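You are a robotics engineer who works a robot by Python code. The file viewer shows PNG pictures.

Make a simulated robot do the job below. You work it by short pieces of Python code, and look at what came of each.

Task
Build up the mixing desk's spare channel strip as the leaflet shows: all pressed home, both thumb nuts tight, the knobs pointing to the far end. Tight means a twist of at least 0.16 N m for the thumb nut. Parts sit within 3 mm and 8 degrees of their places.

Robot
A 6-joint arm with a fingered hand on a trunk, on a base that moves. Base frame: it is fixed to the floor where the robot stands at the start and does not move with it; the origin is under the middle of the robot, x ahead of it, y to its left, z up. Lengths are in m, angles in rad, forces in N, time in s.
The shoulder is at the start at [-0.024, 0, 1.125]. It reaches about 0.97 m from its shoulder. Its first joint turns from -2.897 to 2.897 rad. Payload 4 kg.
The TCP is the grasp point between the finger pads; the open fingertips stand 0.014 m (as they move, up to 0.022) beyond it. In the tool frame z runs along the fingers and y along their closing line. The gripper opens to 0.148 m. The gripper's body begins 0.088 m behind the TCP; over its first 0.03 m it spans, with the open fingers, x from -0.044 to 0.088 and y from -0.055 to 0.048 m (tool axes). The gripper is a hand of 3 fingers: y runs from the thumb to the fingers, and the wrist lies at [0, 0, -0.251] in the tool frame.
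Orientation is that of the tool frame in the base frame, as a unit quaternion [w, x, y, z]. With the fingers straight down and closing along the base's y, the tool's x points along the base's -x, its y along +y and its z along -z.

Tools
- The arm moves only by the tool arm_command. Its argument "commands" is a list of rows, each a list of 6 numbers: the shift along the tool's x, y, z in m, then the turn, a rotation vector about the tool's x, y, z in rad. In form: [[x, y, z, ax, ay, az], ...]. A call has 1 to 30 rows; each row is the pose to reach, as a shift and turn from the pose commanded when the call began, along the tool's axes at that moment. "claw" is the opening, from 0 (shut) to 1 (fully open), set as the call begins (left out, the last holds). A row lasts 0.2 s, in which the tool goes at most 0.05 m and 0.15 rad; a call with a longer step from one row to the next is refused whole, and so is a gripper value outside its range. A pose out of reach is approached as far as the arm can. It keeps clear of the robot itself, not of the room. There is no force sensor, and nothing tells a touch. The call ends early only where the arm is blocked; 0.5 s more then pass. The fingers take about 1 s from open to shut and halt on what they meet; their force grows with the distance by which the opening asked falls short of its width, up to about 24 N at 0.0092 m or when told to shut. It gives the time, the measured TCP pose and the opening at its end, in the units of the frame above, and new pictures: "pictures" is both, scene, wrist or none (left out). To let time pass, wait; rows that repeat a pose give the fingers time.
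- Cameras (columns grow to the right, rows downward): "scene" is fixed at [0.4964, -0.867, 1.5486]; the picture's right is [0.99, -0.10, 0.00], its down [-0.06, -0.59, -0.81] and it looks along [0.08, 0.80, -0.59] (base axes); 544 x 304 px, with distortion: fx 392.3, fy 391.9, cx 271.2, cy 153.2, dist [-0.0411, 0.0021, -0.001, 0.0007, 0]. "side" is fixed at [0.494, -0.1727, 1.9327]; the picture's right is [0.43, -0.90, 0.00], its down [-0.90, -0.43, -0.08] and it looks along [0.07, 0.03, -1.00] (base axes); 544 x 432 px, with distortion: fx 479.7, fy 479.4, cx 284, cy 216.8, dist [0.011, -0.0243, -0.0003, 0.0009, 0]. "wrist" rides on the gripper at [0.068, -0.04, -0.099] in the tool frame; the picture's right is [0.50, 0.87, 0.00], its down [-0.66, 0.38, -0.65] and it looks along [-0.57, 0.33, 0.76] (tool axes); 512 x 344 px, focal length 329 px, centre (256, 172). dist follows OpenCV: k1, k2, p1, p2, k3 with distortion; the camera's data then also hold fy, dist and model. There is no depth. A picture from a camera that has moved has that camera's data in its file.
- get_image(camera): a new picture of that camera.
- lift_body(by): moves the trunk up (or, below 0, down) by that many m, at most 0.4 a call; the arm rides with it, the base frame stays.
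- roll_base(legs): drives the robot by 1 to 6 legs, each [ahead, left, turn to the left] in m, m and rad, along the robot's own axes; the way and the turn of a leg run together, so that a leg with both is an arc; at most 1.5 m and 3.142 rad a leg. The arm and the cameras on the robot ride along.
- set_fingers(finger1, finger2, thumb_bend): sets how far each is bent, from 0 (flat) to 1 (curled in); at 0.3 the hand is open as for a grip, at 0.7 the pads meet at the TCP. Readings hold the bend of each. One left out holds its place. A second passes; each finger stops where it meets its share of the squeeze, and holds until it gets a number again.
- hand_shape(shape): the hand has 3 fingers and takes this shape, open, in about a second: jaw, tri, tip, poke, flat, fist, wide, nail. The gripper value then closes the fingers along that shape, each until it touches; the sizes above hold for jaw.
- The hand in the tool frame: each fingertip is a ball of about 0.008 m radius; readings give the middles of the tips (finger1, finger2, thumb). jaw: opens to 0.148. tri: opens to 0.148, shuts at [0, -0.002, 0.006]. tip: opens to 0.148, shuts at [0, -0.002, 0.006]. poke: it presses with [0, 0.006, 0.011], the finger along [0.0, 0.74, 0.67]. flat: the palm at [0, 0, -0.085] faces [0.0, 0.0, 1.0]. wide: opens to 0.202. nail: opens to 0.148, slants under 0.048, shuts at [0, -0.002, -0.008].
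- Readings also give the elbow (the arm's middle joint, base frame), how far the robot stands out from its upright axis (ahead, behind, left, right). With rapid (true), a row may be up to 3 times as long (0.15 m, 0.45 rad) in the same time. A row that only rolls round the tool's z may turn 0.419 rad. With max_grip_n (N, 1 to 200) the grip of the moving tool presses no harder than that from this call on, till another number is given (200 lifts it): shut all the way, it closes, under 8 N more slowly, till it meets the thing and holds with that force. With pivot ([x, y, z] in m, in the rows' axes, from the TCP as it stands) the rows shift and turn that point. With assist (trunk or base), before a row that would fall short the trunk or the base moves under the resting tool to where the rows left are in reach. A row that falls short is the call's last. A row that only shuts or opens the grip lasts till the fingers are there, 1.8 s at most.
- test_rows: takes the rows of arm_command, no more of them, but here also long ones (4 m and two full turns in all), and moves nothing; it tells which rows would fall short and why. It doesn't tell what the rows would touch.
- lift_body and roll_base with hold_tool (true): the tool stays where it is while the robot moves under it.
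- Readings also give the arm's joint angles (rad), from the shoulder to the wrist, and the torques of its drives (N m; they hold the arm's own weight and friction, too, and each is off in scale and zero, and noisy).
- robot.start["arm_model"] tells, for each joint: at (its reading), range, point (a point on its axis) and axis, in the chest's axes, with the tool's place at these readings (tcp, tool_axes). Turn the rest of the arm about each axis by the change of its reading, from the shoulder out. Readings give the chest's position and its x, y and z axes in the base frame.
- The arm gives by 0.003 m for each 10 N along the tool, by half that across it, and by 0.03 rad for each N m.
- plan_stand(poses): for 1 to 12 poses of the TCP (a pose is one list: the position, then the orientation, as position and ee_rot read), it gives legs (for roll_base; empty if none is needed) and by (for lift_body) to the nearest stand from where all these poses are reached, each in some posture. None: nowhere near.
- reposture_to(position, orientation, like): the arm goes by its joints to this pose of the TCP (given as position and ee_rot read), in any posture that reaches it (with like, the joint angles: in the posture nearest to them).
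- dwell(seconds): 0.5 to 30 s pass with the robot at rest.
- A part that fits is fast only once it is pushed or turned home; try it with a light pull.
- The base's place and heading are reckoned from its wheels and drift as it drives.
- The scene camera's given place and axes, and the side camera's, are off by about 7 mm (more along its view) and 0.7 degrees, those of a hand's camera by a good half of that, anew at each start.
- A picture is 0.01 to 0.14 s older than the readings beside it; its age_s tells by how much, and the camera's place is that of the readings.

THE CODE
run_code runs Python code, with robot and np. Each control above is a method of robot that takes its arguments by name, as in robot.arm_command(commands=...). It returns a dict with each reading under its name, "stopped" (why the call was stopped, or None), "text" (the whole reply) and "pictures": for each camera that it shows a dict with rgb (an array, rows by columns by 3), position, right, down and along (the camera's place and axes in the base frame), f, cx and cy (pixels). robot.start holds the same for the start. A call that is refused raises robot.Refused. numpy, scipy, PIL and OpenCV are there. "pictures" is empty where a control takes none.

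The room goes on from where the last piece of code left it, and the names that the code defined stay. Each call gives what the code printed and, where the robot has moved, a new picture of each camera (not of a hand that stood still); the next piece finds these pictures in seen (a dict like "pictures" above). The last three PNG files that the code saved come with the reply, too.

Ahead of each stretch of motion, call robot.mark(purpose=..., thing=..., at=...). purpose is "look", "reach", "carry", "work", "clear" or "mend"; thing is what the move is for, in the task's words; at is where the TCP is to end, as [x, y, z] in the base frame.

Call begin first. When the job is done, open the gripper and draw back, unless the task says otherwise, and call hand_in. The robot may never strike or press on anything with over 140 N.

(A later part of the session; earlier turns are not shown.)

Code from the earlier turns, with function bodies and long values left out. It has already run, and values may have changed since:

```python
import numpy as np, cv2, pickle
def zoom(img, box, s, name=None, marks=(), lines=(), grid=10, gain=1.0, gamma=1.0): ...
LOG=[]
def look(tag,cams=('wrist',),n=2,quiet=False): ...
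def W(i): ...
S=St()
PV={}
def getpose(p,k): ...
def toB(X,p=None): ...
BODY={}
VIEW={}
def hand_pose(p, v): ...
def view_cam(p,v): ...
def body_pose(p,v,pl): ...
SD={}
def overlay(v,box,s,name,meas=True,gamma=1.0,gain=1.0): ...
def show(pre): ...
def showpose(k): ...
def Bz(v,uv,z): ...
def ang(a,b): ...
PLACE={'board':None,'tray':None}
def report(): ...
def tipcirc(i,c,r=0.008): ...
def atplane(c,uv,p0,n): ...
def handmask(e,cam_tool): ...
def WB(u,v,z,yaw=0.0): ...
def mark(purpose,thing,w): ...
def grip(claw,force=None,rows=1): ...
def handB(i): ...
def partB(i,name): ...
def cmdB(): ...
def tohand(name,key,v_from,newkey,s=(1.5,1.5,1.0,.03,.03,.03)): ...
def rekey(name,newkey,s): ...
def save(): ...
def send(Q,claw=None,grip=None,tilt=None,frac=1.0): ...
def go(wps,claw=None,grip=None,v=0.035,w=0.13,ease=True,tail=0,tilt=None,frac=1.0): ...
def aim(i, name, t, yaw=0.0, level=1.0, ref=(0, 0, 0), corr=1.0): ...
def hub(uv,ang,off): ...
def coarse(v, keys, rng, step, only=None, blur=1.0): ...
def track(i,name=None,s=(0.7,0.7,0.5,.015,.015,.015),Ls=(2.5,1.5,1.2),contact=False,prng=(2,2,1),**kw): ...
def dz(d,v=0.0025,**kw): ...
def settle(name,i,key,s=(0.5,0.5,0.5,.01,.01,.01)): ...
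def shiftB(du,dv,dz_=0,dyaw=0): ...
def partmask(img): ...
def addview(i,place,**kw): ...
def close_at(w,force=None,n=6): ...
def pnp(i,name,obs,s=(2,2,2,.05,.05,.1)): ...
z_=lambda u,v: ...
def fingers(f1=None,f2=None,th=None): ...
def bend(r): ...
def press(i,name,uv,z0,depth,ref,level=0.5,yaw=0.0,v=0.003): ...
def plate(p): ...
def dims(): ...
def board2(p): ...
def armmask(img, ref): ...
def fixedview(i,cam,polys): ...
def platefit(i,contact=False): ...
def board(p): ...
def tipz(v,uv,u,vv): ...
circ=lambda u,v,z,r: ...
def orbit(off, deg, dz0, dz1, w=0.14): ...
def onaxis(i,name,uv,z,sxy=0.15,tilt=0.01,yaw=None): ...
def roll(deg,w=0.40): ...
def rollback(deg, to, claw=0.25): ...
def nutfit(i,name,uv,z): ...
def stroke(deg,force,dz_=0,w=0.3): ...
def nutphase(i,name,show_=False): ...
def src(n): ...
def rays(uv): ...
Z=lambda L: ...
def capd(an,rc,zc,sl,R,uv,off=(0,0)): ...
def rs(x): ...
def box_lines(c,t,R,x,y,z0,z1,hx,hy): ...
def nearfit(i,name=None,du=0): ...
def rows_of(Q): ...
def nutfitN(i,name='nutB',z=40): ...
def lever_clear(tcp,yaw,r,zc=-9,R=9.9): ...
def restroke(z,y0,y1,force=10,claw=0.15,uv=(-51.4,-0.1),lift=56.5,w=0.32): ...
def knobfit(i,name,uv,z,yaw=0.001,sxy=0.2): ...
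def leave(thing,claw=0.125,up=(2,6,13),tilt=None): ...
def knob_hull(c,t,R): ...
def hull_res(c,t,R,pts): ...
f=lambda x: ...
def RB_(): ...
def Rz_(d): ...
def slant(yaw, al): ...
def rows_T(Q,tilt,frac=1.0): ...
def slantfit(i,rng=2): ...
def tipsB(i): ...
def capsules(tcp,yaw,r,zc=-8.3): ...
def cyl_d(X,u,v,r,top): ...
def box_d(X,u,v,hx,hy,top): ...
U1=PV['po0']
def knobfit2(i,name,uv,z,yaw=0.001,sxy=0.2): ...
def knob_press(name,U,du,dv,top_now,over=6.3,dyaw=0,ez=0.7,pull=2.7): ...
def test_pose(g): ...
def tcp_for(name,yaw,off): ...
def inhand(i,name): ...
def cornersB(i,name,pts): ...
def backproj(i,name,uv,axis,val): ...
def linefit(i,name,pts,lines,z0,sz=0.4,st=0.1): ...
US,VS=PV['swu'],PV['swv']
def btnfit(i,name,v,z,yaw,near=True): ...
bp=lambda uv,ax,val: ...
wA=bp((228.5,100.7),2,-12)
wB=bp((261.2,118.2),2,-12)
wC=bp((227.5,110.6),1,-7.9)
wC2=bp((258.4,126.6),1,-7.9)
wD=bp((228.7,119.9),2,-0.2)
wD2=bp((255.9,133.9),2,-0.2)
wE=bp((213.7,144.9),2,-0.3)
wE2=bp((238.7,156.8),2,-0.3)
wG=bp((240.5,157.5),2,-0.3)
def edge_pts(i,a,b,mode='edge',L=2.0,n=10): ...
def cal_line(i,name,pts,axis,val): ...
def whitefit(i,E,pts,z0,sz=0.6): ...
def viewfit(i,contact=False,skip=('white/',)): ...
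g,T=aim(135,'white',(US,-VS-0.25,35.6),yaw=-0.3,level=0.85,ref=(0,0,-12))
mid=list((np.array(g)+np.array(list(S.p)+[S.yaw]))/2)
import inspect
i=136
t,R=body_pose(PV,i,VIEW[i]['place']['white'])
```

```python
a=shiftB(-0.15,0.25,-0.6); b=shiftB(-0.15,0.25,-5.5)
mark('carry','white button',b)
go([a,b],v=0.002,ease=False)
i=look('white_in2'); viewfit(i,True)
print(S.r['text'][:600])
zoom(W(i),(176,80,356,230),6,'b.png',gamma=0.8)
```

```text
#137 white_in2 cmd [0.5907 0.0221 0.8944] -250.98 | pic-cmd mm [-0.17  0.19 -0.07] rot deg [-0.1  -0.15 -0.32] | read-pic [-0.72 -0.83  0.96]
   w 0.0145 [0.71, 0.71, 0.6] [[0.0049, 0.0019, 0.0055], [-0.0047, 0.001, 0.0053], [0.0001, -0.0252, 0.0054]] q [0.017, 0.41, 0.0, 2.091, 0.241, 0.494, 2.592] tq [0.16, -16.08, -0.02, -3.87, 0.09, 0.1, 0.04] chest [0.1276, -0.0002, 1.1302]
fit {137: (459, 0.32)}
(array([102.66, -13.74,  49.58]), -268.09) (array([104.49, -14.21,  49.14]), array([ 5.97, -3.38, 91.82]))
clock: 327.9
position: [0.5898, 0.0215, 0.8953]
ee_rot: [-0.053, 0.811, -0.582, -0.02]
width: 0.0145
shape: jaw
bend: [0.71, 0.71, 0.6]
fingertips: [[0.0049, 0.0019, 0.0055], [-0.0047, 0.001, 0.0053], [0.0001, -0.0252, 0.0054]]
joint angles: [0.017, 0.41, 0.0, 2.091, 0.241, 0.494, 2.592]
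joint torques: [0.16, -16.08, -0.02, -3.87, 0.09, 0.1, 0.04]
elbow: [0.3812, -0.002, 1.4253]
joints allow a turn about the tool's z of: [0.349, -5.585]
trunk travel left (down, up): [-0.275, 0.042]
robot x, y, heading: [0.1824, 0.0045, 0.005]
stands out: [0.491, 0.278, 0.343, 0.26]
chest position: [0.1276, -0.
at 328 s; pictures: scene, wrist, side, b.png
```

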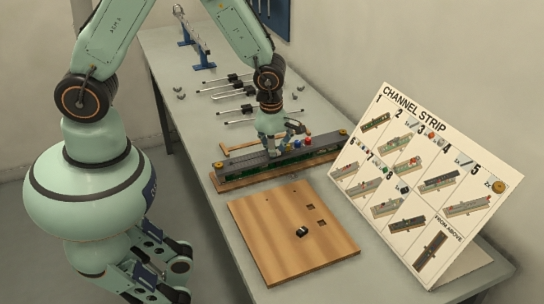

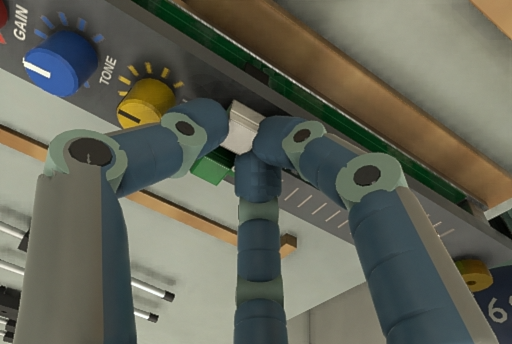

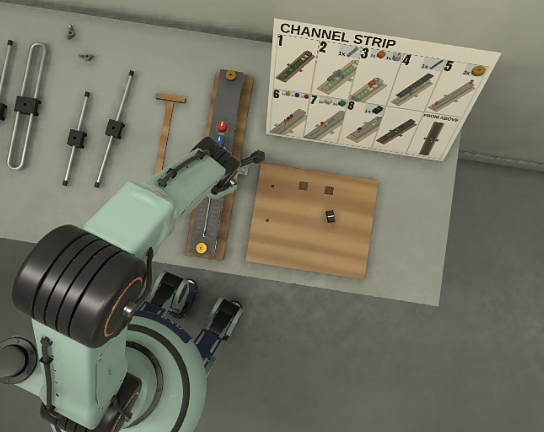

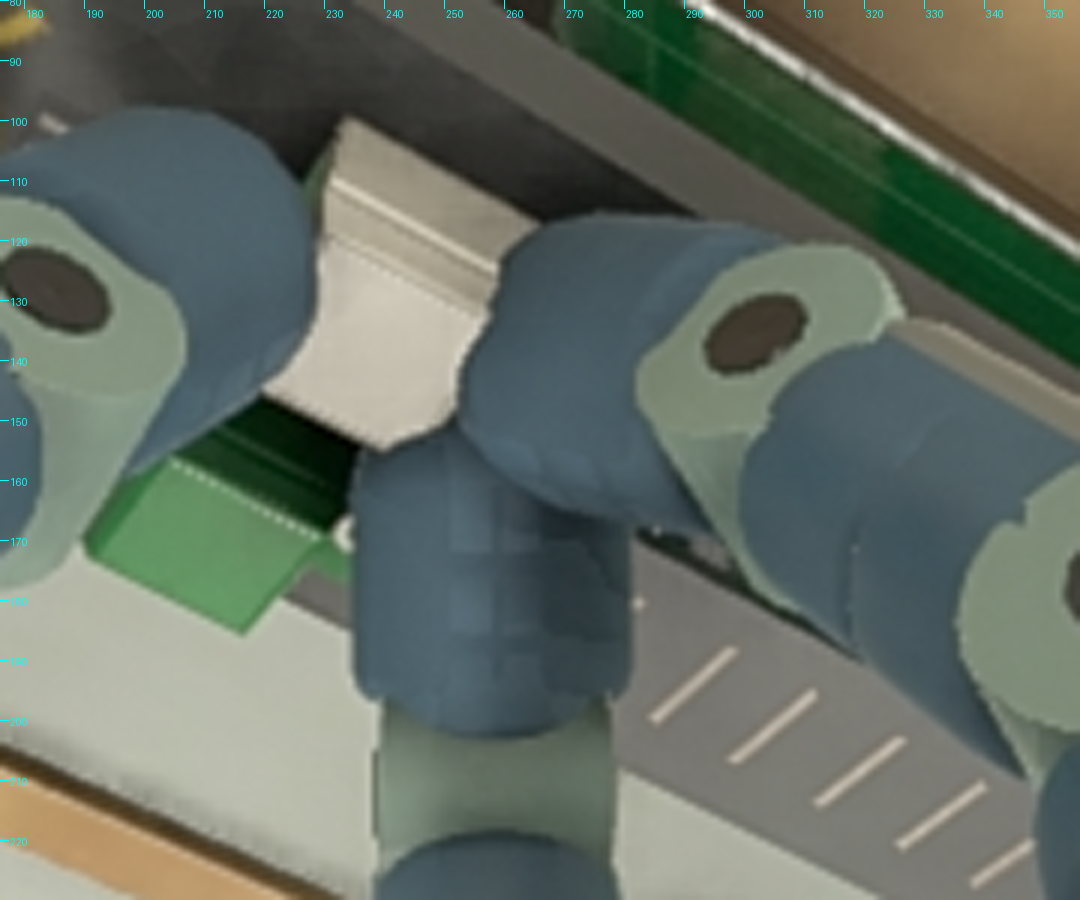

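```python
b=shiftB(0,0,-7.0)
mark('work','white button',b)
go([b],v=0.002,ease=False)
i=look('white_press'); btnfit(i,'white',-VS,40.3,0.01)
overlay(i,(176,80,356,230),6,'a.png',gamma=0.8)
zoom(W(i),(176,80,356,230),6,'b.png',gamma=0.8)
```

```text
#138 white_press cmd [0.5907 0.0221 0.8874] -250.98 | pic-cmd mm [1.52 0.4  3.57] rot deg [-0.01 -0.41 -0.28] | read-pic [-0.51 -0.04 -0.38]
   w 0.0149 [0.71, 0.71, 0.6] [[0.0041, 0.0009, 0.0066], [-0.0047, 0.001, 0.0053], [0.0001, -0.0252, 0.0054]] q [0.017, 0.417, 0.0, 2.091, 0.248, 0.482, 2.583] tq [0.47, -12.36, 0.28, -2.04, 0.0, 0.06, 0.03] chest [0.1269, -0.0002, 1.1303]
fit {138: (519, 0.25)}
(array([102.66, -13.74,  42.58]), -268.09) (array([104.76, -14.04,  45.49]), array([ 5.88, -3.49, 91.9 ]))
white_ax138 [116.97 -12.93  39.4 ] [-0.2  -0.06  0.84] sd [0.08 0.13 0.2 ] [0.37 0.38 0.56]
at 329 s; pictures: scene, wrist, side, a.png, b.png
```

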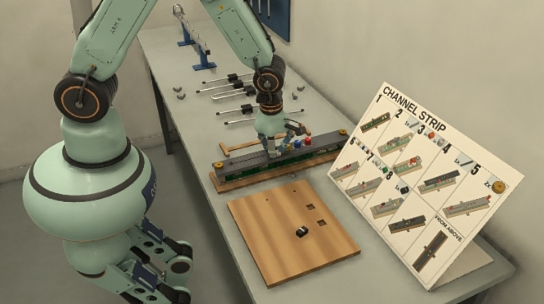

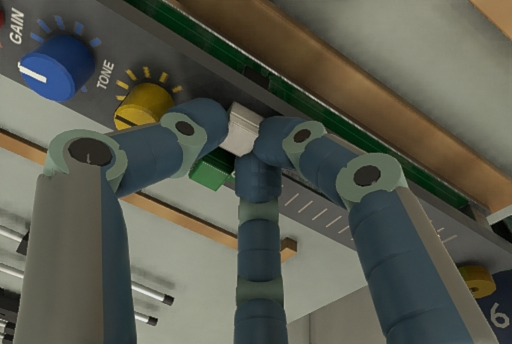

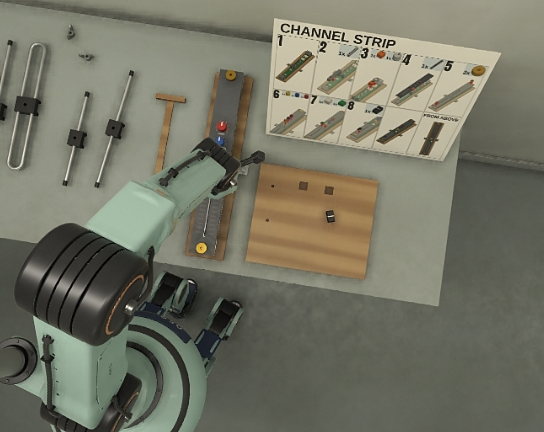

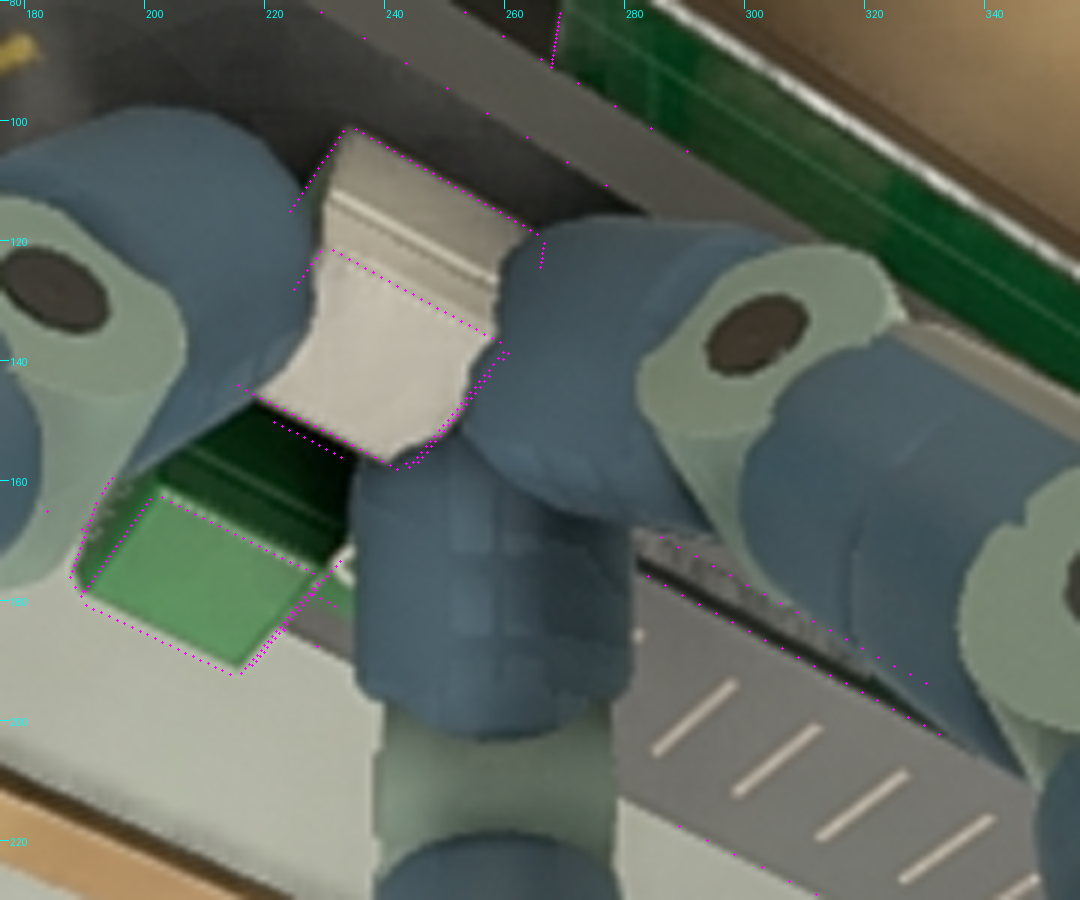

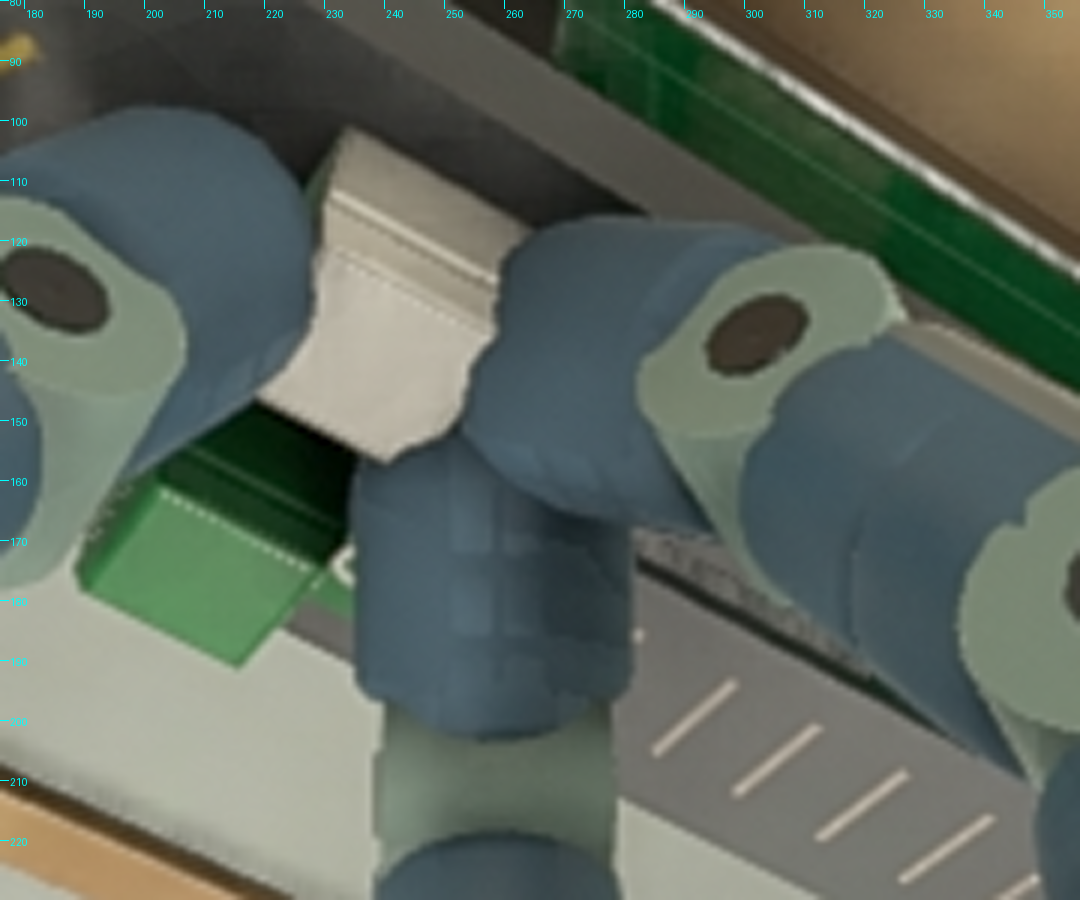

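```python
b=shiftB(0,0,48.8-42.58)
mark('work','white button',b)
go([b],v=0.003,ease=False)
i=look('white_pull'); btnfit(i,'white',-VS,40.3,0.01)
overlay(i,(176,80,356,230),6,'a.png',gamma=0.8)
```

```text
#139 white_pull cmd [0.5907 0.0221 0.8936] -250.98 | pic-cmd mm [ 0.67  0.65 -0.58] rot deg [-0.08 -0.15 -0.26] | read-pic [-0.66 -0.99  0.15]
   w 0.0147 [0.71, 0.71, 0.6] [[0.0059, 0.0016, 0.0062], [-0.005, 0.0008, 0.0059], [0.0001, -0.0252, 0.0054]] q [0.017, 0.412, 0.0, 2.091, 0.241, 0.492, 2.592] tq [-0.54, -16.67, 0.14, -4.77, 0.01, 0.23, 0.08] chest [0.1275, -0.0002, 1.1301]
fit {139: (511, 0.28)}
(array([102.66, -13.74,  48.8 ]), -268.09) (array([104.52, -13.93,  47.36]), array([ 5.9 , -3.29, 91.88]))
white_ax139 [116.99 -12.92  39.21] [ 0.2  -0.09  1.17] sd [0.09 0.14 0.21] [0.36 0.4  0.62]
at 330 s; pictures: scene, wrist, side, a.png
```

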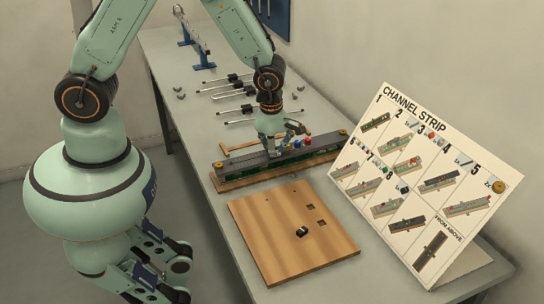

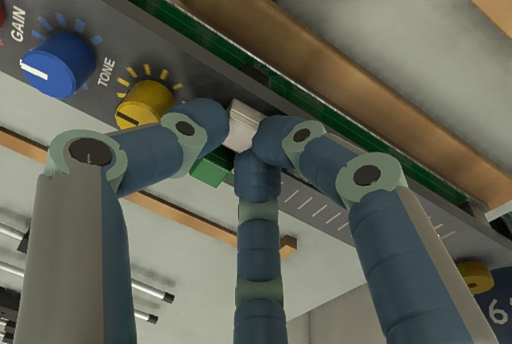

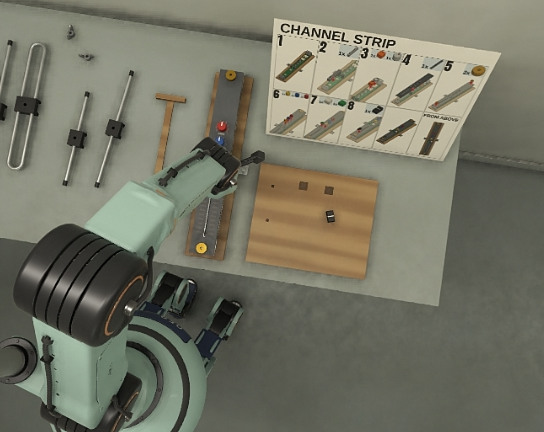

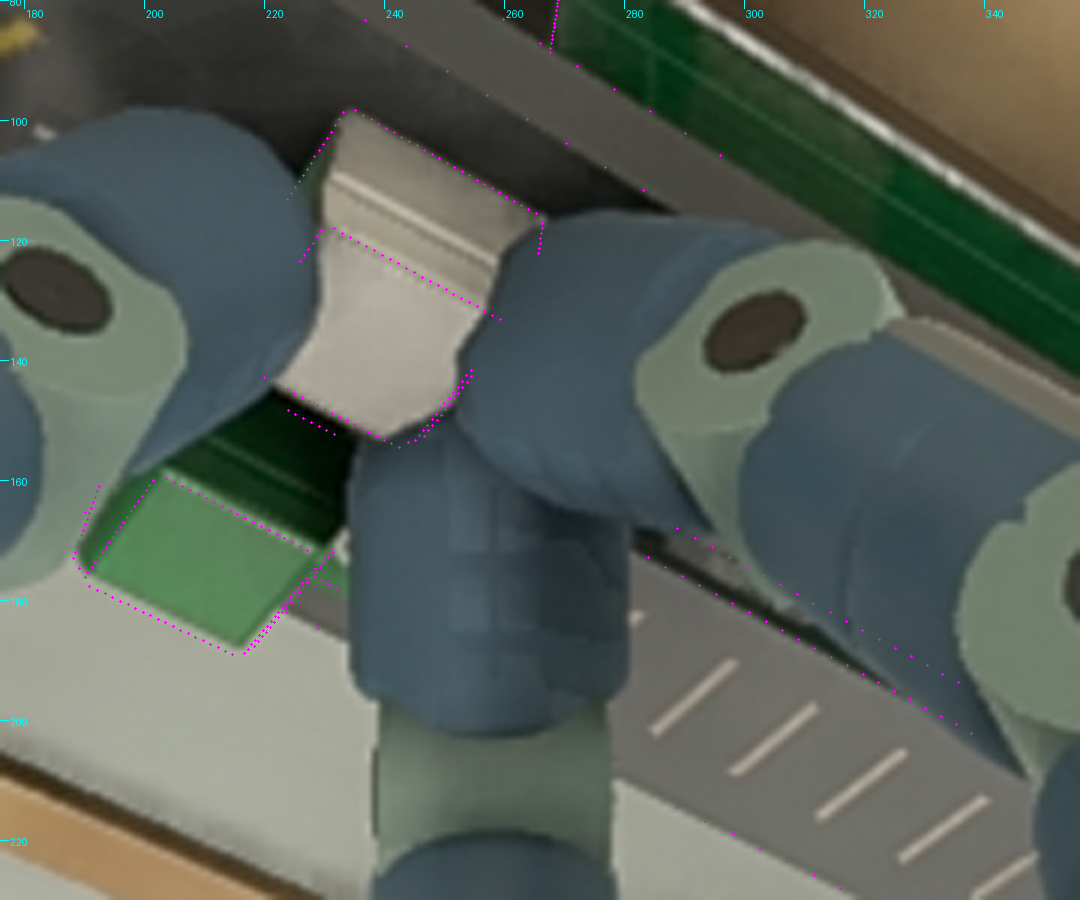

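```python
for j in range(120,140):
    L=LOG[j]
    try:
        r=L['r'] if 'r' in L else L
        print(j,L.get('tag'),toB(L['p']).round(1) if 'p' in L else None, r.get('bend'), r.get('fingertips'), r.get('width'))
    except Exception as e:
        print(j,type(L), L.keys() if hasattr(L,'keys') else L); break
print(LOG[139].keys())
```

```text
120 green gripped 2 None None None None
121 green lifted None None None None
122 green hover stem None None None None
123 green low None None None None
124 green in None None None None
125 green pressed None None None None
126 green pulled None None None None
127 green left None None None None
128 white hover None None None None
129 at white None None None None
130 white gripped None None None None
131 white hover stem None None None None
132 white low None None None None
133 white low 2 None None None None
134 white in None None None None
135 white low 3 None None None None
136 white low 4 None None None None
137 white_in2 None None None None
138 white_press None None None None
139 white_pull None None None None
dict_keys(['tag', 'read', 'pics', 'cmd'])
at 330 s; pictures: none, as the robot has not moved
```

```python
for j in range(119,140):
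    L=LOG[j]; r=L['read']
    print(j,L['tag'],toB(L['cmd'][0]).round(1), r.get('bend'), r.get('fingertips'), r.get('width'))
th,Rh=hand_pose(PV,139); print(th,Rh.round(3))
# thumb capsule in B for different radii
def caps_pose(th,Rh,tips):
    out=[]
    for an,sl,tip in zip((30,150,270),(48.7,48.7,27.3),tips):
        out.append(None)
    return out
for r in (25.2,27,28,29,30):
    e=np.array([0,-1.,0]); A=(r+2.7)*e+np.array([0,0,-8.3]); ax=e*np.sin(np.radians(27.3))+np.array([0,0,np.cos(np.radians(27.3))])
    X=th+(A+np.linspace(0,26,27)[:,None]*ax)@Rh.T
    print(r,X[0].round(1),'yellow',round(cyl_d(X,U1,0,9.35,45.2),1),'white',round(box_d(X,US,-VS,7.95,7.95,39.6),1))
```

```text
119 green gripped [ -49.1 -179.4    5.2] [0.69, 0.7, 0.64] [[0.0079, 0.0039, 0.0064], [-0.007, 0.0041, 0.0055], [-0.0005, -0.0263, 0.0102]] 0.0167
120 green gripped 2 [ -49.1 -179.4    5.8] [0.7, 0.7, 0.64] [[0.0055, 0.0045, 0.0061], [-0.0052, 0.0057, 0.0061], [-0.0001, -0.021, 0.0069]] 0.0093
121 green lifted [ -49.1 -179.4   19.8] [0.7, 0.71, 0.65] [[0.0058, 0.0055, 0.0062], [-0.005, 0.0063, 0.0046], [-0.0003, -0.0197, 0.0069]] 0.0097
122 green hover stem [114.7   5.7  61.4] [0.7, 0.71, 0.65] [[0.0058, 0.0055, 0.0062], [-0.005, 0.0063, 0.0046], [-0.0003, -0.0197, 0.0069]] 0.0096
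123 green low [114.5   6.2  55.8] [0.7, 0.71, 0.65] [[0.0058, 0.0055, 0.0062], [-0.005, 0.0063, 0.0046], [-0.0003, -0.0197, 0.0069]] 0.0096
124 green in [114.    6.   49.5] [0.7, 0.71, 0.65] [[0.0058, 0.0055, 0.0062], [-0.005, 0.0063, 0.0046], [-0.0003, -0.0197, 0.0069]] 0.0096
125 green pressed [114.2   6.   42.5] [0.7, 0.71, 0.65] [[0.0045, 0.0065, 0.0045], [-0.005, 0.0063, 0.0046], [-0.0003, -0.0197, 0.0069]] 0.0097
126 green pulled [114.2   6.   49.7] [0.7, 0.71, 0.65] [[0.0063, 0.0057, 0.0068], [-0.005, 0.0063, 0.0046], [-0.0003, -0.0197, 0.0069]] 0.0096
127 green left [113.2   0.7  66.7] [0.69, 0.69, 0.56] [[0.008, 0.0046, 0.0058], [-0.0085, 0.0046, 0.0058], [0.0002, -0.0339, 0.0061]] 0.0252
128 white hover [  63.8 -175.9   22. ] [0.69, 0.69, 0.56] [[0.008, 0.0046, 0.0058], [-0.0085, 0.0046, 0.0058], [0.0002, -0.0339, 0.0061]] 0.0248
129 at white [  64.5 -176.     5.9] [0.69, 0.69, 0.56] [[0.008, 0.0046, 0.0058], [-0.0085, 0.0046, 0.0058], [0.0002, -0.0339, 0.0061]] 0.0248
130 white gripped [  65.  -175.     5.4] [0.71, 0.7, 0.6] [[0.005, 0.0016, 0.0068], [-0.005, 0.0024, 0.0063], [-0.0008, -0.026, 0.0061]] 0.0147
131 white hover stem [105.6 -13.7  62. ] [0.71, 0.71, 0.6] [[0.0052, 0.0005, 0.0068], [-0.0047, 0.001, 0.0053], [0.0001, -0.0252, 0.0054]] 0.0147
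132 white low [103.8 -13.9  56.7] [0.71, 0.71, 0.6] [[0.0052, 0.0005, 0.0068], [-0.0047, 0.001, 0.0053], [0.0001, -0.0252, 0.0054]] 0.0147
133 white low 2 [103.  -12.6  55.1] [0.71, 0.71, 0.6] [[0.0052, 0.0005, 0.0068], [-0.0047, 0.001, 0.0053], [0.0001, -0.0252, 0.0054]] 0.0147
134 white in [103.  -12.8  49.3] [0.71, 0.71, 0.6] [[0.0038, 0.0004, 0.0061], [-0.0047, 0.001, 0.0053], [0.0001, -0.0252, 0.0054]] 0.0148
135 white low 3 [103.1 -14.   55.1] [0.71, 0.71, 0.6] [[0.0049, 0.0019, 0.0055], [-0.0047, 0.001, 0.0053], [0.0001, -0.0252, 0.0054]] 0.0145
136 white low 4 [102.8 -14.   55.1] [0.71, 0.71, 0.6] [[0.0049, 0.0019, 0.0055], [-0.0047, 0.001, 0.0053], [0.0001, -0.0252, 0.0054]] 0.0145
137 white_in2 [102.7 -13.7  49.6] [0.71, 0.71, 0.6] [[0.0049, 0.0019, 0.0055], [-0.0047, 0.001, 0.0053], [0.0001, -0.0252, 0.0054]] 0.0145
138 white_press [102.7 -13.7  42.6] [0.71, 0.71, 0.6] [[0.0041, 0.0009, 0.0066], [-0.0047, 0.001, 0.0053], [0.0001, -0.0252, 0.0054]] 0.0149
139 white_pull [102.7 -13.7  48.8] [0.71, 0.71, 0.6] [[0.0059, 0.0016, 0.0062], [-0.005, 0.0008, 0.0059], [0.0001, -0.0252, 0.0054]] 0.0147
[104.523  -13.9265  47.363 ] [[-0.033 -0.998 -0.057]
 [ 0.994 -0.027 -0.103]
 [ 0.101 -0.06   0.993]]
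25.2 [132.8 -12.3  40.8] yellow 2.2 white -1.9
27 [134.6 -12.3  40.9] yellow 0.8 white -0.1
28 [135.6 -12.3  41. ] yellow 0.1 white 0.9
29 [136.6 -12.2  41. ] yellow -0.6 white 1.9
30 [137.6 -12.2  41.1] yellow -1.3 white 2.9
at 330 s; pictures: none, as the robot has not moved
```

```python
b=shiftB(0,0,20)
mark('clear','white button',b)
r=fingers(0.675,0.675,0.59); print(r['bend'],r['fingertips'],r['width'])
i=look('white_open'); btnfit(i,'white',-VS,40.0,0.01)
overlay(i,(136,60,356,230),5,'a.png',gamma=0.8)
```

```text
[0.67, 0.67, 0.59] [[0.0125, 0.0061, 0.0061], [-0.011, 0.007, 0.0063], [-0.0002, -0.0281, 0.0059]] 0.0224
#140 white_open cmd [0.5907 0.0221 0.8936] -250.98 | pic-cmd mm [-0.73  0.62  0.8 ] rot deg [ 0.08 -0.15 -0.25] | read-pic [ 0.84 -0.45 -0.43]
   w 0.0224 [0.67, 0.67, 0.59] [[0.0125, 0.0061, 0.0061], [-0.011, 0.007, 0.0063], [-0.0002, -0.0281, 0.0059]] q [0.017, 0.41, 0.0, 2.091, 0.241, 0.494, 2.592] tq [0.37, -15.89, 0.24, -4.45, 0.06, -0.04, 0.01] chest [0.1274, -0.0002, 1.1302]
fit {140: (577, 0.26)}
(array([102.66, -13.74,  48.8 ]), -268.09) (array([104.38, -13.82,  48.47]), array([ 5.92, -3.3 , 91.88]))
white_ax140 [116.9  -13.07  39.72] [-0.59 -0.13  1.55] sd [0.07 0.12 0.18] [0.33 0.32 0.4 ]
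at 331 s; pictures: scene, wrist, side, a.png
```

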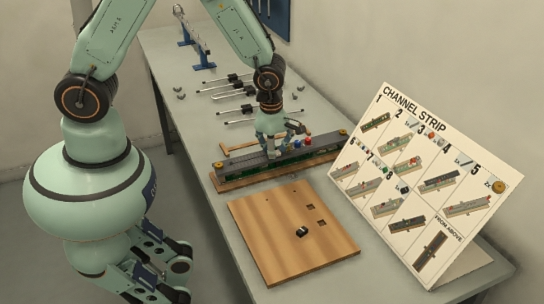

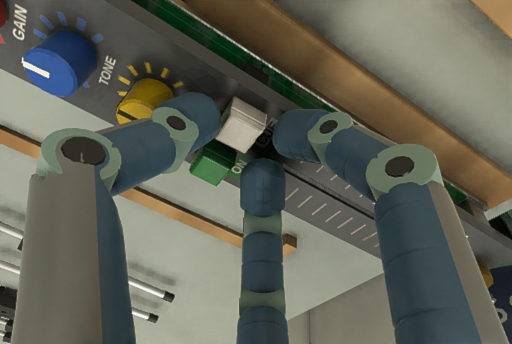

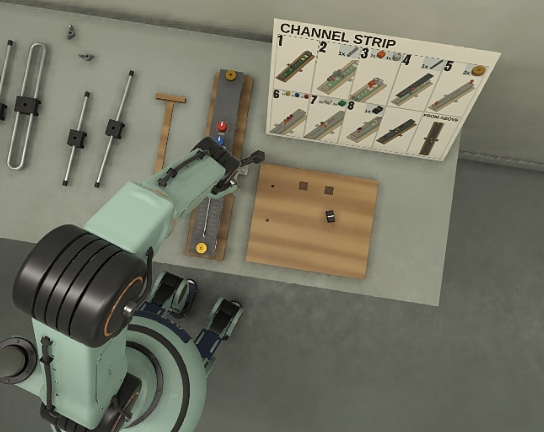

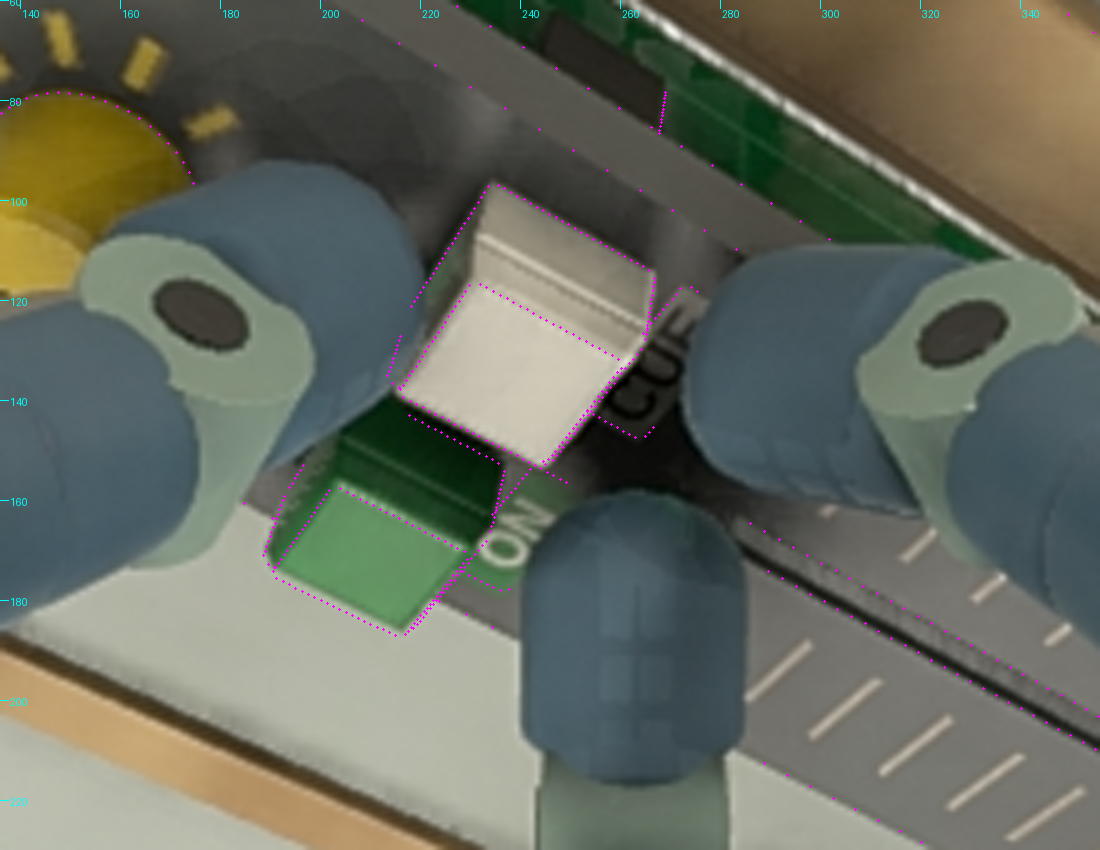

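```python
PLACE['white']=('white_ax140','B')
showpose('cap0')
capc=getpose(PV,'cap0')[:3]
res=[]
for j in sorted(VIEW):
    try:
        c=view_cam(PV,j); uv=c.proj(np.array(capc)); d=np.linalg.norm(c.C-capc)
        if 15<uv[0]<497 and 15<uv[1]<329 and (c.R.T@(capc-c.C))[2]>0: res.append((round(d),j,LOG[j]['tag'],uv.round(0)))
    except Exception as e: pass
for r_ in sorted(res)[:14]: print(r_)
import re
for f in sorted(__import__('glob').glob('/workdir/lib*.py')):
    s=open(f).read()
    for m in re.finditer(r".*cap.*",s):
        print(f,m.group(0)[:260])
```

```text
cap0 [  64.88 -271.14   -1.33] [ 0.02 -0.01 18.33] sd [0.07 0.05 0.08] [0.06 0.06 0.17]
Traceback (most recent call last):
  File "code190", line 5, in <module>
    for j in sorted(VIEW):
             ~~~~~~^^^^^^
TypeError: '<' not supported between instances of 'str' and 'int'
at 331 s; pictures: none, as the robot has not moved
```

```python
res=[]
for j in sorted(k for k in VIEW if isinstance(k,int)):
    try:
        c=view_cam(PV,j); uv=c.proj(np.array(capc)); d=np.linalg.norm(c.C-capc)
        if 15<uv[0]<497 and 15<uv[1]<329 and (c.R.T@(capc-c.C))[2]>0: res.append((round(d),j,LOG[j]['tag'],uv.round(0)))
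    except Exception as e: pass
for r_ in sorted(res,key=lambda x:x[0])[:16]: print(r_)
import re,glob
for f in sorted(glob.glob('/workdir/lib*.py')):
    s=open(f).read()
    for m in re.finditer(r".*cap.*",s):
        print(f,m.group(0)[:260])
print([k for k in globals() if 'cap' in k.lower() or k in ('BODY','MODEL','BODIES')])
print({k:round(v,2) for k,v in PV.items() if 'cap' in k or k.startswith('c_')})
```

```text
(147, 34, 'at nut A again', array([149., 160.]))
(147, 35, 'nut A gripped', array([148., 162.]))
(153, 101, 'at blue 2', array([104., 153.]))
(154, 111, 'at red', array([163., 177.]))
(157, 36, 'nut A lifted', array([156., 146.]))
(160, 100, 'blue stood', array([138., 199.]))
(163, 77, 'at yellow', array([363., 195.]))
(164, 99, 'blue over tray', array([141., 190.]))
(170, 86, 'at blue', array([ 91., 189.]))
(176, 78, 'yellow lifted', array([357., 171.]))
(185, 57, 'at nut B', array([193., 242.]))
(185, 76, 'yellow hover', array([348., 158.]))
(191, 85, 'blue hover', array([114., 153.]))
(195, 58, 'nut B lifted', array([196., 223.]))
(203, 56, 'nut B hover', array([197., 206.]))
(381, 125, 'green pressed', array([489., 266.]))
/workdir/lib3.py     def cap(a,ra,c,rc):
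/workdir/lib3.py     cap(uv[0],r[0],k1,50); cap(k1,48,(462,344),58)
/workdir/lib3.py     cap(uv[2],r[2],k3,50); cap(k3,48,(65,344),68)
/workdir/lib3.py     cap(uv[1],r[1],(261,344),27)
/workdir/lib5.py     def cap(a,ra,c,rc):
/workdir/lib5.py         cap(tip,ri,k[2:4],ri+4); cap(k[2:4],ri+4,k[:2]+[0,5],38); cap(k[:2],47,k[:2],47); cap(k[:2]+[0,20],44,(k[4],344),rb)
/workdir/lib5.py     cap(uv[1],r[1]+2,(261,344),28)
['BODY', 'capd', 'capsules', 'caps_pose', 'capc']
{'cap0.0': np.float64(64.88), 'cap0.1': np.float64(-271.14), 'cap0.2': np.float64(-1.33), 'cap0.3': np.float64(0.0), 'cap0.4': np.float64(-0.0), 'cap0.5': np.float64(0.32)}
at 331 s; pictures: none, as the robot has not moved
```

```python
from PIL import Image
def crops(js,P,h=45,s=6,name='m.png',gamma=0.55,cols=3):
    ims=[]
    for j in js:
        uv=view_cam(PV,j).proj(np.array(P)); x,y=int(uv[0]),int(uv[1])
        im=Image.fromarray(np.clip(255*(np.asarray(W(j),float)/255)**gamma,0,255).astype(np.uint8)).crop((x-h,y-h,x+h,y+h)).resize((2*h*s,2*h*s),Image.BICUBIC); ims.append(im)
    n=len(ims); rows=(n+cols-1)//cols; M=Image.new('RGB',(cols*2*h*s,rows*2*h*s))
    for k,im in enumerate(ims): M.paste(im,((k%cols)*2*h*s,(k//cols)*2*h*s))
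    M.save(name)
crops([34,101,111,77,86,57],capc+[0,0,-6],s=5,name='m.png')
print(type(BODY['cap'])); 
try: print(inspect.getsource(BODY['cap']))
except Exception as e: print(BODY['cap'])
print(capd)
```

```text
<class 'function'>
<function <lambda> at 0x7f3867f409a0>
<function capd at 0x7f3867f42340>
at 331 s; pictures: m.png
```

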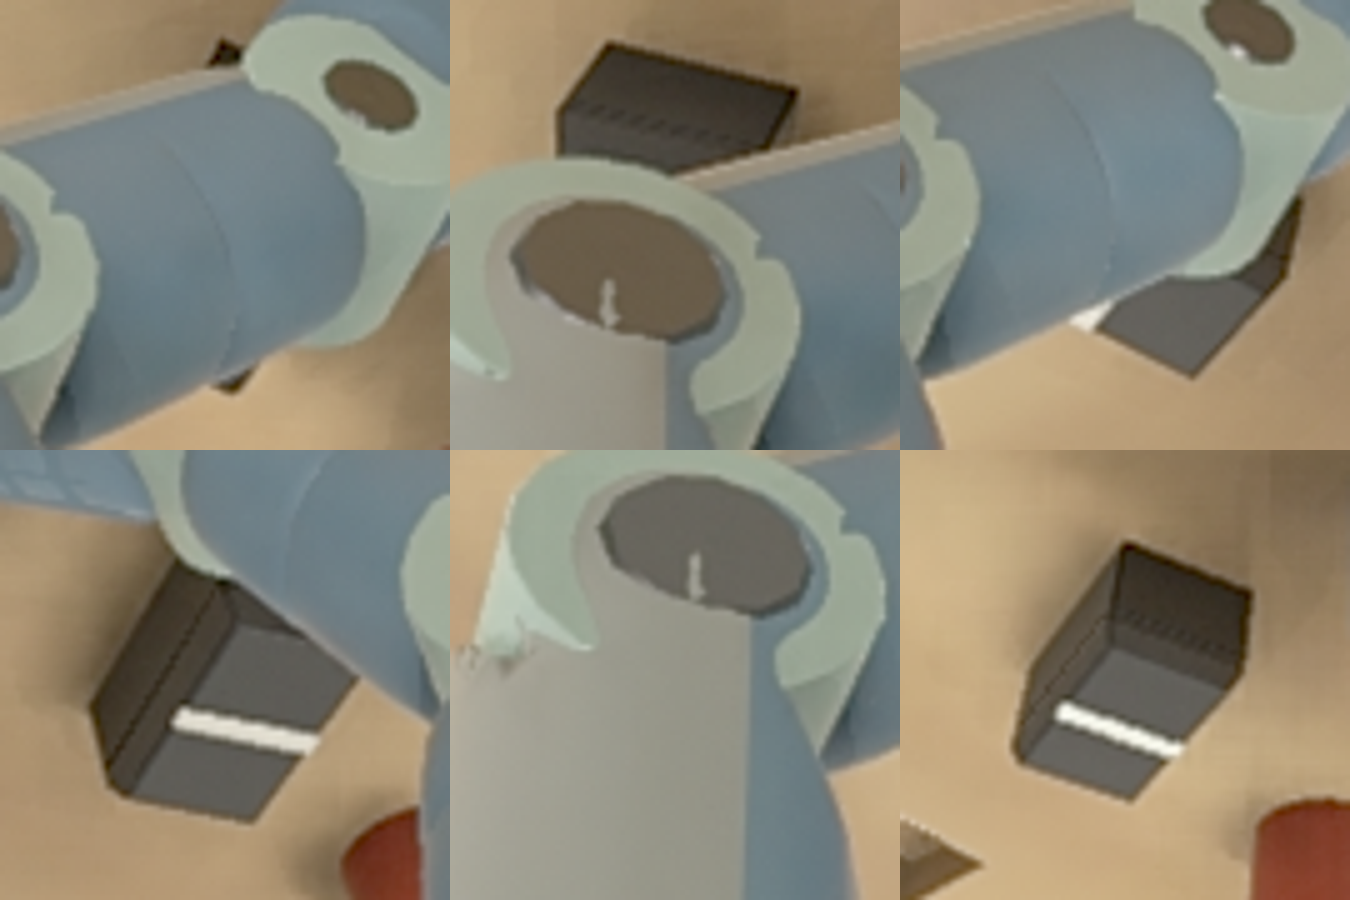

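```python
f=BODY['cap']; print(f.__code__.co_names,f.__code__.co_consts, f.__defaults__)
print([ (k,round(float(v),2)) for k,v in PV.items() if not re.match(r'.*\.\d$',k)])
overlay(57,(150,195,240,285),8,'a.png',gamma=0.55)
lev=np.array([-16.3,0.25,33.]); res=[]
for j in sorted(k for k in VIEW if isinstance(k,int)):
    try:
        c=view_cam(PV,j); uv=c.proj(lev); d=np.linalg.norm(c.C-lev)
        if j>45 and 15<uv[0]<497 and 15<uv[1]<329 and (c.R.T@(lev-c.C))[2]>0: res.append((round(d),j,LOG[j]['tag'],uv.round(0),c.C.round(0)))
    except Exception as e: pass
for r_ in sorted(res,key=lambda x:x[0])[:26]: print(r_)
```

```text
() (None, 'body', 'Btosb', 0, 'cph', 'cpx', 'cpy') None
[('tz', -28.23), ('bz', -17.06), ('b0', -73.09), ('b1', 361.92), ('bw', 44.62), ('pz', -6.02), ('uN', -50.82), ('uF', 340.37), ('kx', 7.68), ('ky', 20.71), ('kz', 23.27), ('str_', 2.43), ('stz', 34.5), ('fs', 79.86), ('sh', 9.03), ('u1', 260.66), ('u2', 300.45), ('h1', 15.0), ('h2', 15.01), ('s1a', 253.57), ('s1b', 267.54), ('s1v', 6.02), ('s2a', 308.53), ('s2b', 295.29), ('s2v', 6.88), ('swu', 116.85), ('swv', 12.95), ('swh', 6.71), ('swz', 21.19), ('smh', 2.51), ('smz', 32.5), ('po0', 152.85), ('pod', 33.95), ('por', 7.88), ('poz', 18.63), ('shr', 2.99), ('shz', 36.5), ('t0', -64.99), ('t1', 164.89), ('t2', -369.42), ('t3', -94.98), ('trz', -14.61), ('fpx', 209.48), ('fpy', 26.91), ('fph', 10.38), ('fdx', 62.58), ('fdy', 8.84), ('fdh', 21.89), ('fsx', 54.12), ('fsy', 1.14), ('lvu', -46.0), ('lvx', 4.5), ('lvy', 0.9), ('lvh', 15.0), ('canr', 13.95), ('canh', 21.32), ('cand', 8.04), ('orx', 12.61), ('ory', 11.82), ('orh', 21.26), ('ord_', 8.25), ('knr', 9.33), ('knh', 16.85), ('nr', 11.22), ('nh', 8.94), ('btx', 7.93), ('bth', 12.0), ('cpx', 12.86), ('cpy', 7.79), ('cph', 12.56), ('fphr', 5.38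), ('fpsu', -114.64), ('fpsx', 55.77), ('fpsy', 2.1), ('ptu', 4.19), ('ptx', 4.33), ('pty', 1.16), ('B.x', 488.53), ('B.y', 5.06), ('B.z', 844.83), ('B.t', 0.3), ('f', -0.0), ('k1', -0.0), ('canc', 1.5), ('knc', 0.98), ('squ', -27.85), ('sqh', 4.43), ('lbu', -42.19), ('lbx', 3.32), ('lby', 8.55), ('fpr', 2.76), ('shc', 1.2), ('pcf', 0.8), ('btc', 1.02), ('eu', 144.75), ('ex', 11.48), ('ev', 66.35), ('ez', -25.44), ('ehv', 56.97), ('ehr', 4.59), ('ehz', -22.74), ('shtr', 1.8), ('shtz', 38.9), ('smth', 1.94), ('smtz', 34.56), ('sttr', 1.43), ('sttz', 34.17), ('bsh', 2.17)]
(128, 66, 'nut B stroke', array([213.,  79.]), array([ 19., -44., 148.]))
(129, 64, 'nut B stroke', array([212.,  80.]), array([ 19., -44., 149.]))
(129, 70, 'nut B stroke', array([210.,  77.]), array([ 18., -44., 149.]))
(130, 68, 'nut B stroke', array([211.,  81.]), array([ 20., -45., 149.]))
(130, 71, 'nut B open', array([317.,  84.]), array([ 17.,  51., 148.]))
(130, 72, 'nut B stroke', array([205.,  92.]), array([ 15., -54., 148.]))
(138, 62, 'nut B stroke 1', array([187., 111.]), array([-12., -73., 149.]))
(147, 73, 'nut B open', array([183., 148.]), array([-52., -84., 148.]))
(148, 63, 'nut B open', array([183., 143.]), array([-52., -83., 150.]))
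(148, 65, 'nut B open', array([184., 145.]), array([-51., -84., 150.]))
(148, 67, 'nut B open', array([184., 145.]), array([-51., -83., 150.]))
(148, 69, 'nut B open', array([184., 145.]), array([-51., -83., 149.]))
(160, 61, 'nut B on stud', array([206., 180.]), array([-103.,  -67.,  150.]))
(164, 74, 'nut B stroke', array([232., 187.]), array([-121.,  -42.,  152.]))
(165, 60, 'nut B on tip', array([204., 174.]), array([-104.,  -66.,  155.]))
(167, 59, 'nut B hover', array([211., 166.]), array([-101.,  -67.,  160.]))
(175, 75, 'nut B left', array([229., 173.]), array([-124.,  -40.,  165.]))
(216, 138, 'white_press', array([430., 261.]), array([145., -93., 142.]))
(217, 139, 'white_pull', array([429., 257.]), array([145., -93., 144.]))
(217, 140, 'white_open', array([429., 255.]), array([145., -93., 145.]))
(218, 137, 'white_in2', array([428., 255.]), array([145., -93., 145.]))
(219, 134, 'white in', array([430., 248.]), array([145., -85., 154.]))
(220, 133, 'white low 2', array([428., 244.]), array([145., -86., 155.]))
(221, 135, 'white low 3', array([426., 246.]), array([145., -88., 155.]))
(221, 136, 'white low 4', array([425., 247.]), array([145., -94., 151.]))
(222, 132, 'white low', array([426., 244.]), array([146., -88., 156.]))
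at 331 s; pictures: a.png
```

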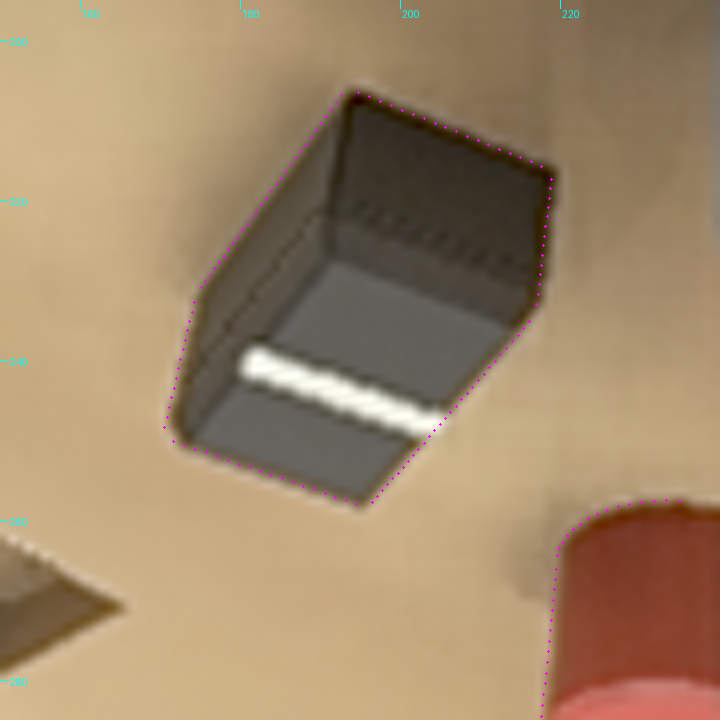

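```python
crops([66,71,72,62,61,74],lev,h=30,s=7,name='m.png',gamma=0.7)
```

```text
at 331 s; pictures: m.png
```

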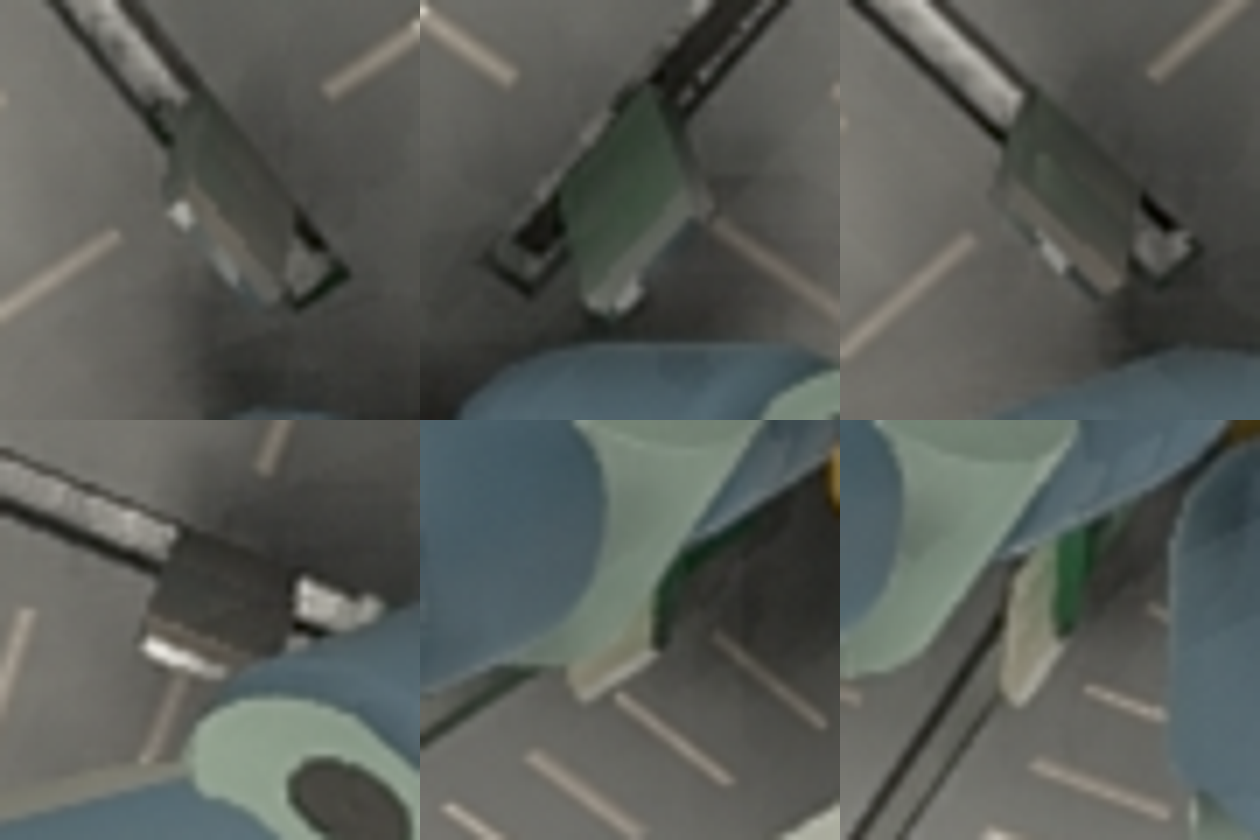

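```python
for j in (66,71,72,62,64,68,70,74,75,61):
    print(j,[round(SD.get('V%d.%d'%(j,k),-1),2) for k in range(3)], VIEW[j]['place'].get('plate'),VIEW[j]['place'].get('fader'), len(VIEW[j].get('m',{'I':[]})['I']))
showpose(PLACE['plate'][0]); showpose(PLACE['fader'][0])
def frus_lines(c,t,R,levels):
    # levels: list of (z,hx,hy)
    Ls=[]; prev=None
    for z,hx,hy in levels:
        U=c.proj(t+np.array([[a*hx,b*hy,z] for a,b in((-1,-1),(1,-1),(1,1),(-1,1))])@R.T)
        Ls+=[[U[k],U[(k+1)%4]] for k in range(4)]
        if prev is not None: Ls+=[[prev[k],U[k]] for k in range(4)]
        prev=U
    return Ls
def multi(js,P,linesf,h=22,s=12,name='m.png',gamma=0.7,cols=2):
    ims=[]
    for j in js:
        c=view_cam(PV,j); uv=c.proj(np.array(P,float)); x,y=int(uv[0]),int(uv[1])
        ims.append(zoom(W(j),(x-h,y-h,x+h,y+h),s,lines=linesf(j,c) if linesf else (),gamma=gamma,grid=5))
    w_,h_=ims[0].size; rows=(len(ims)+cols-1)//cols; M=Image.new('RGB',(cols*w_,rows*h_))
    for k,im in enumerate(ims): M.paste(im,((k%cols)*w_,(k//cols)*h_))
    M.save(name)
lf=lambda j,c:frus_lines(c,np.array([-16.3,0.25,0]),np.eye(3),[(25.9,3.9,1.1),(34.6,3.9,1.1),(36.2,3.2,0.5)])
multi([66,71,72,62],lev,lf,name='a.png'); multi([66,71,72,62],lev,None,name='b.png')
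```

```text
66 [np.float64(0.17), np.float64(0.1), np.float64(0.28)] ('plateIn', 'B') ('faderIn', 'B') 134
71 [np.float64(0.14), np.float64(0.09), np.float64(0.18)] ('plateIn', 'B') ('faderIn', 'B') 225
72 [np.float64(0.2), np.float64(0.08), np.float64(0.22)] ('plateIn', 'B') ('faderIn', 'B') 133
62 [np.float64(0.2), np.float64(0.1), np.float64(0.24)] ('plateIn', 'B') ('faderIn', 'B') 178
64 [np.float64(0.14), np.float64(0.08), np.float64(0.18)] ('plateIn', 'B') ('faderIn', 'B') 144
68 [np.float64(0.15), np.float64(0.09), np.float64(0.2)] ('plateIn', 'B') ('faderIn', 'B') 139
70 [np.float64(0.21), np.float64(0.1), np.float64(0.25)] ('plateIn', 'B') ('faderIn', 'B') 126
74 [np.float64(0.1), np.float64(0.08), np.float64(0.15)] ('plateIn', 'B') ('faderIn', 'B') 315
75 [np.float64(0.1), np.float64(0.09), np.float64(0.17)] ('plateIn', 'B') ('faderIn', 'B') 389
61 [np.float64(0.09), np.float64(0.14), np.float64(0.17)] ('plateIn', 'B') ('faderIn', 'B') 252
plateIn [144.91   0.67  25.9 ] [-0.15  0.01  0.08] sd [0.19 0.15 0.18] [0.11 0.08 0.05]
faderIn [30.5   0.25 21.5 ] [ 0.   -0.   -0.14] sd [0.5  0.5  0.48] [0.06 0.06 0.57]
at 331 s; pictures: a.png, b.png
```

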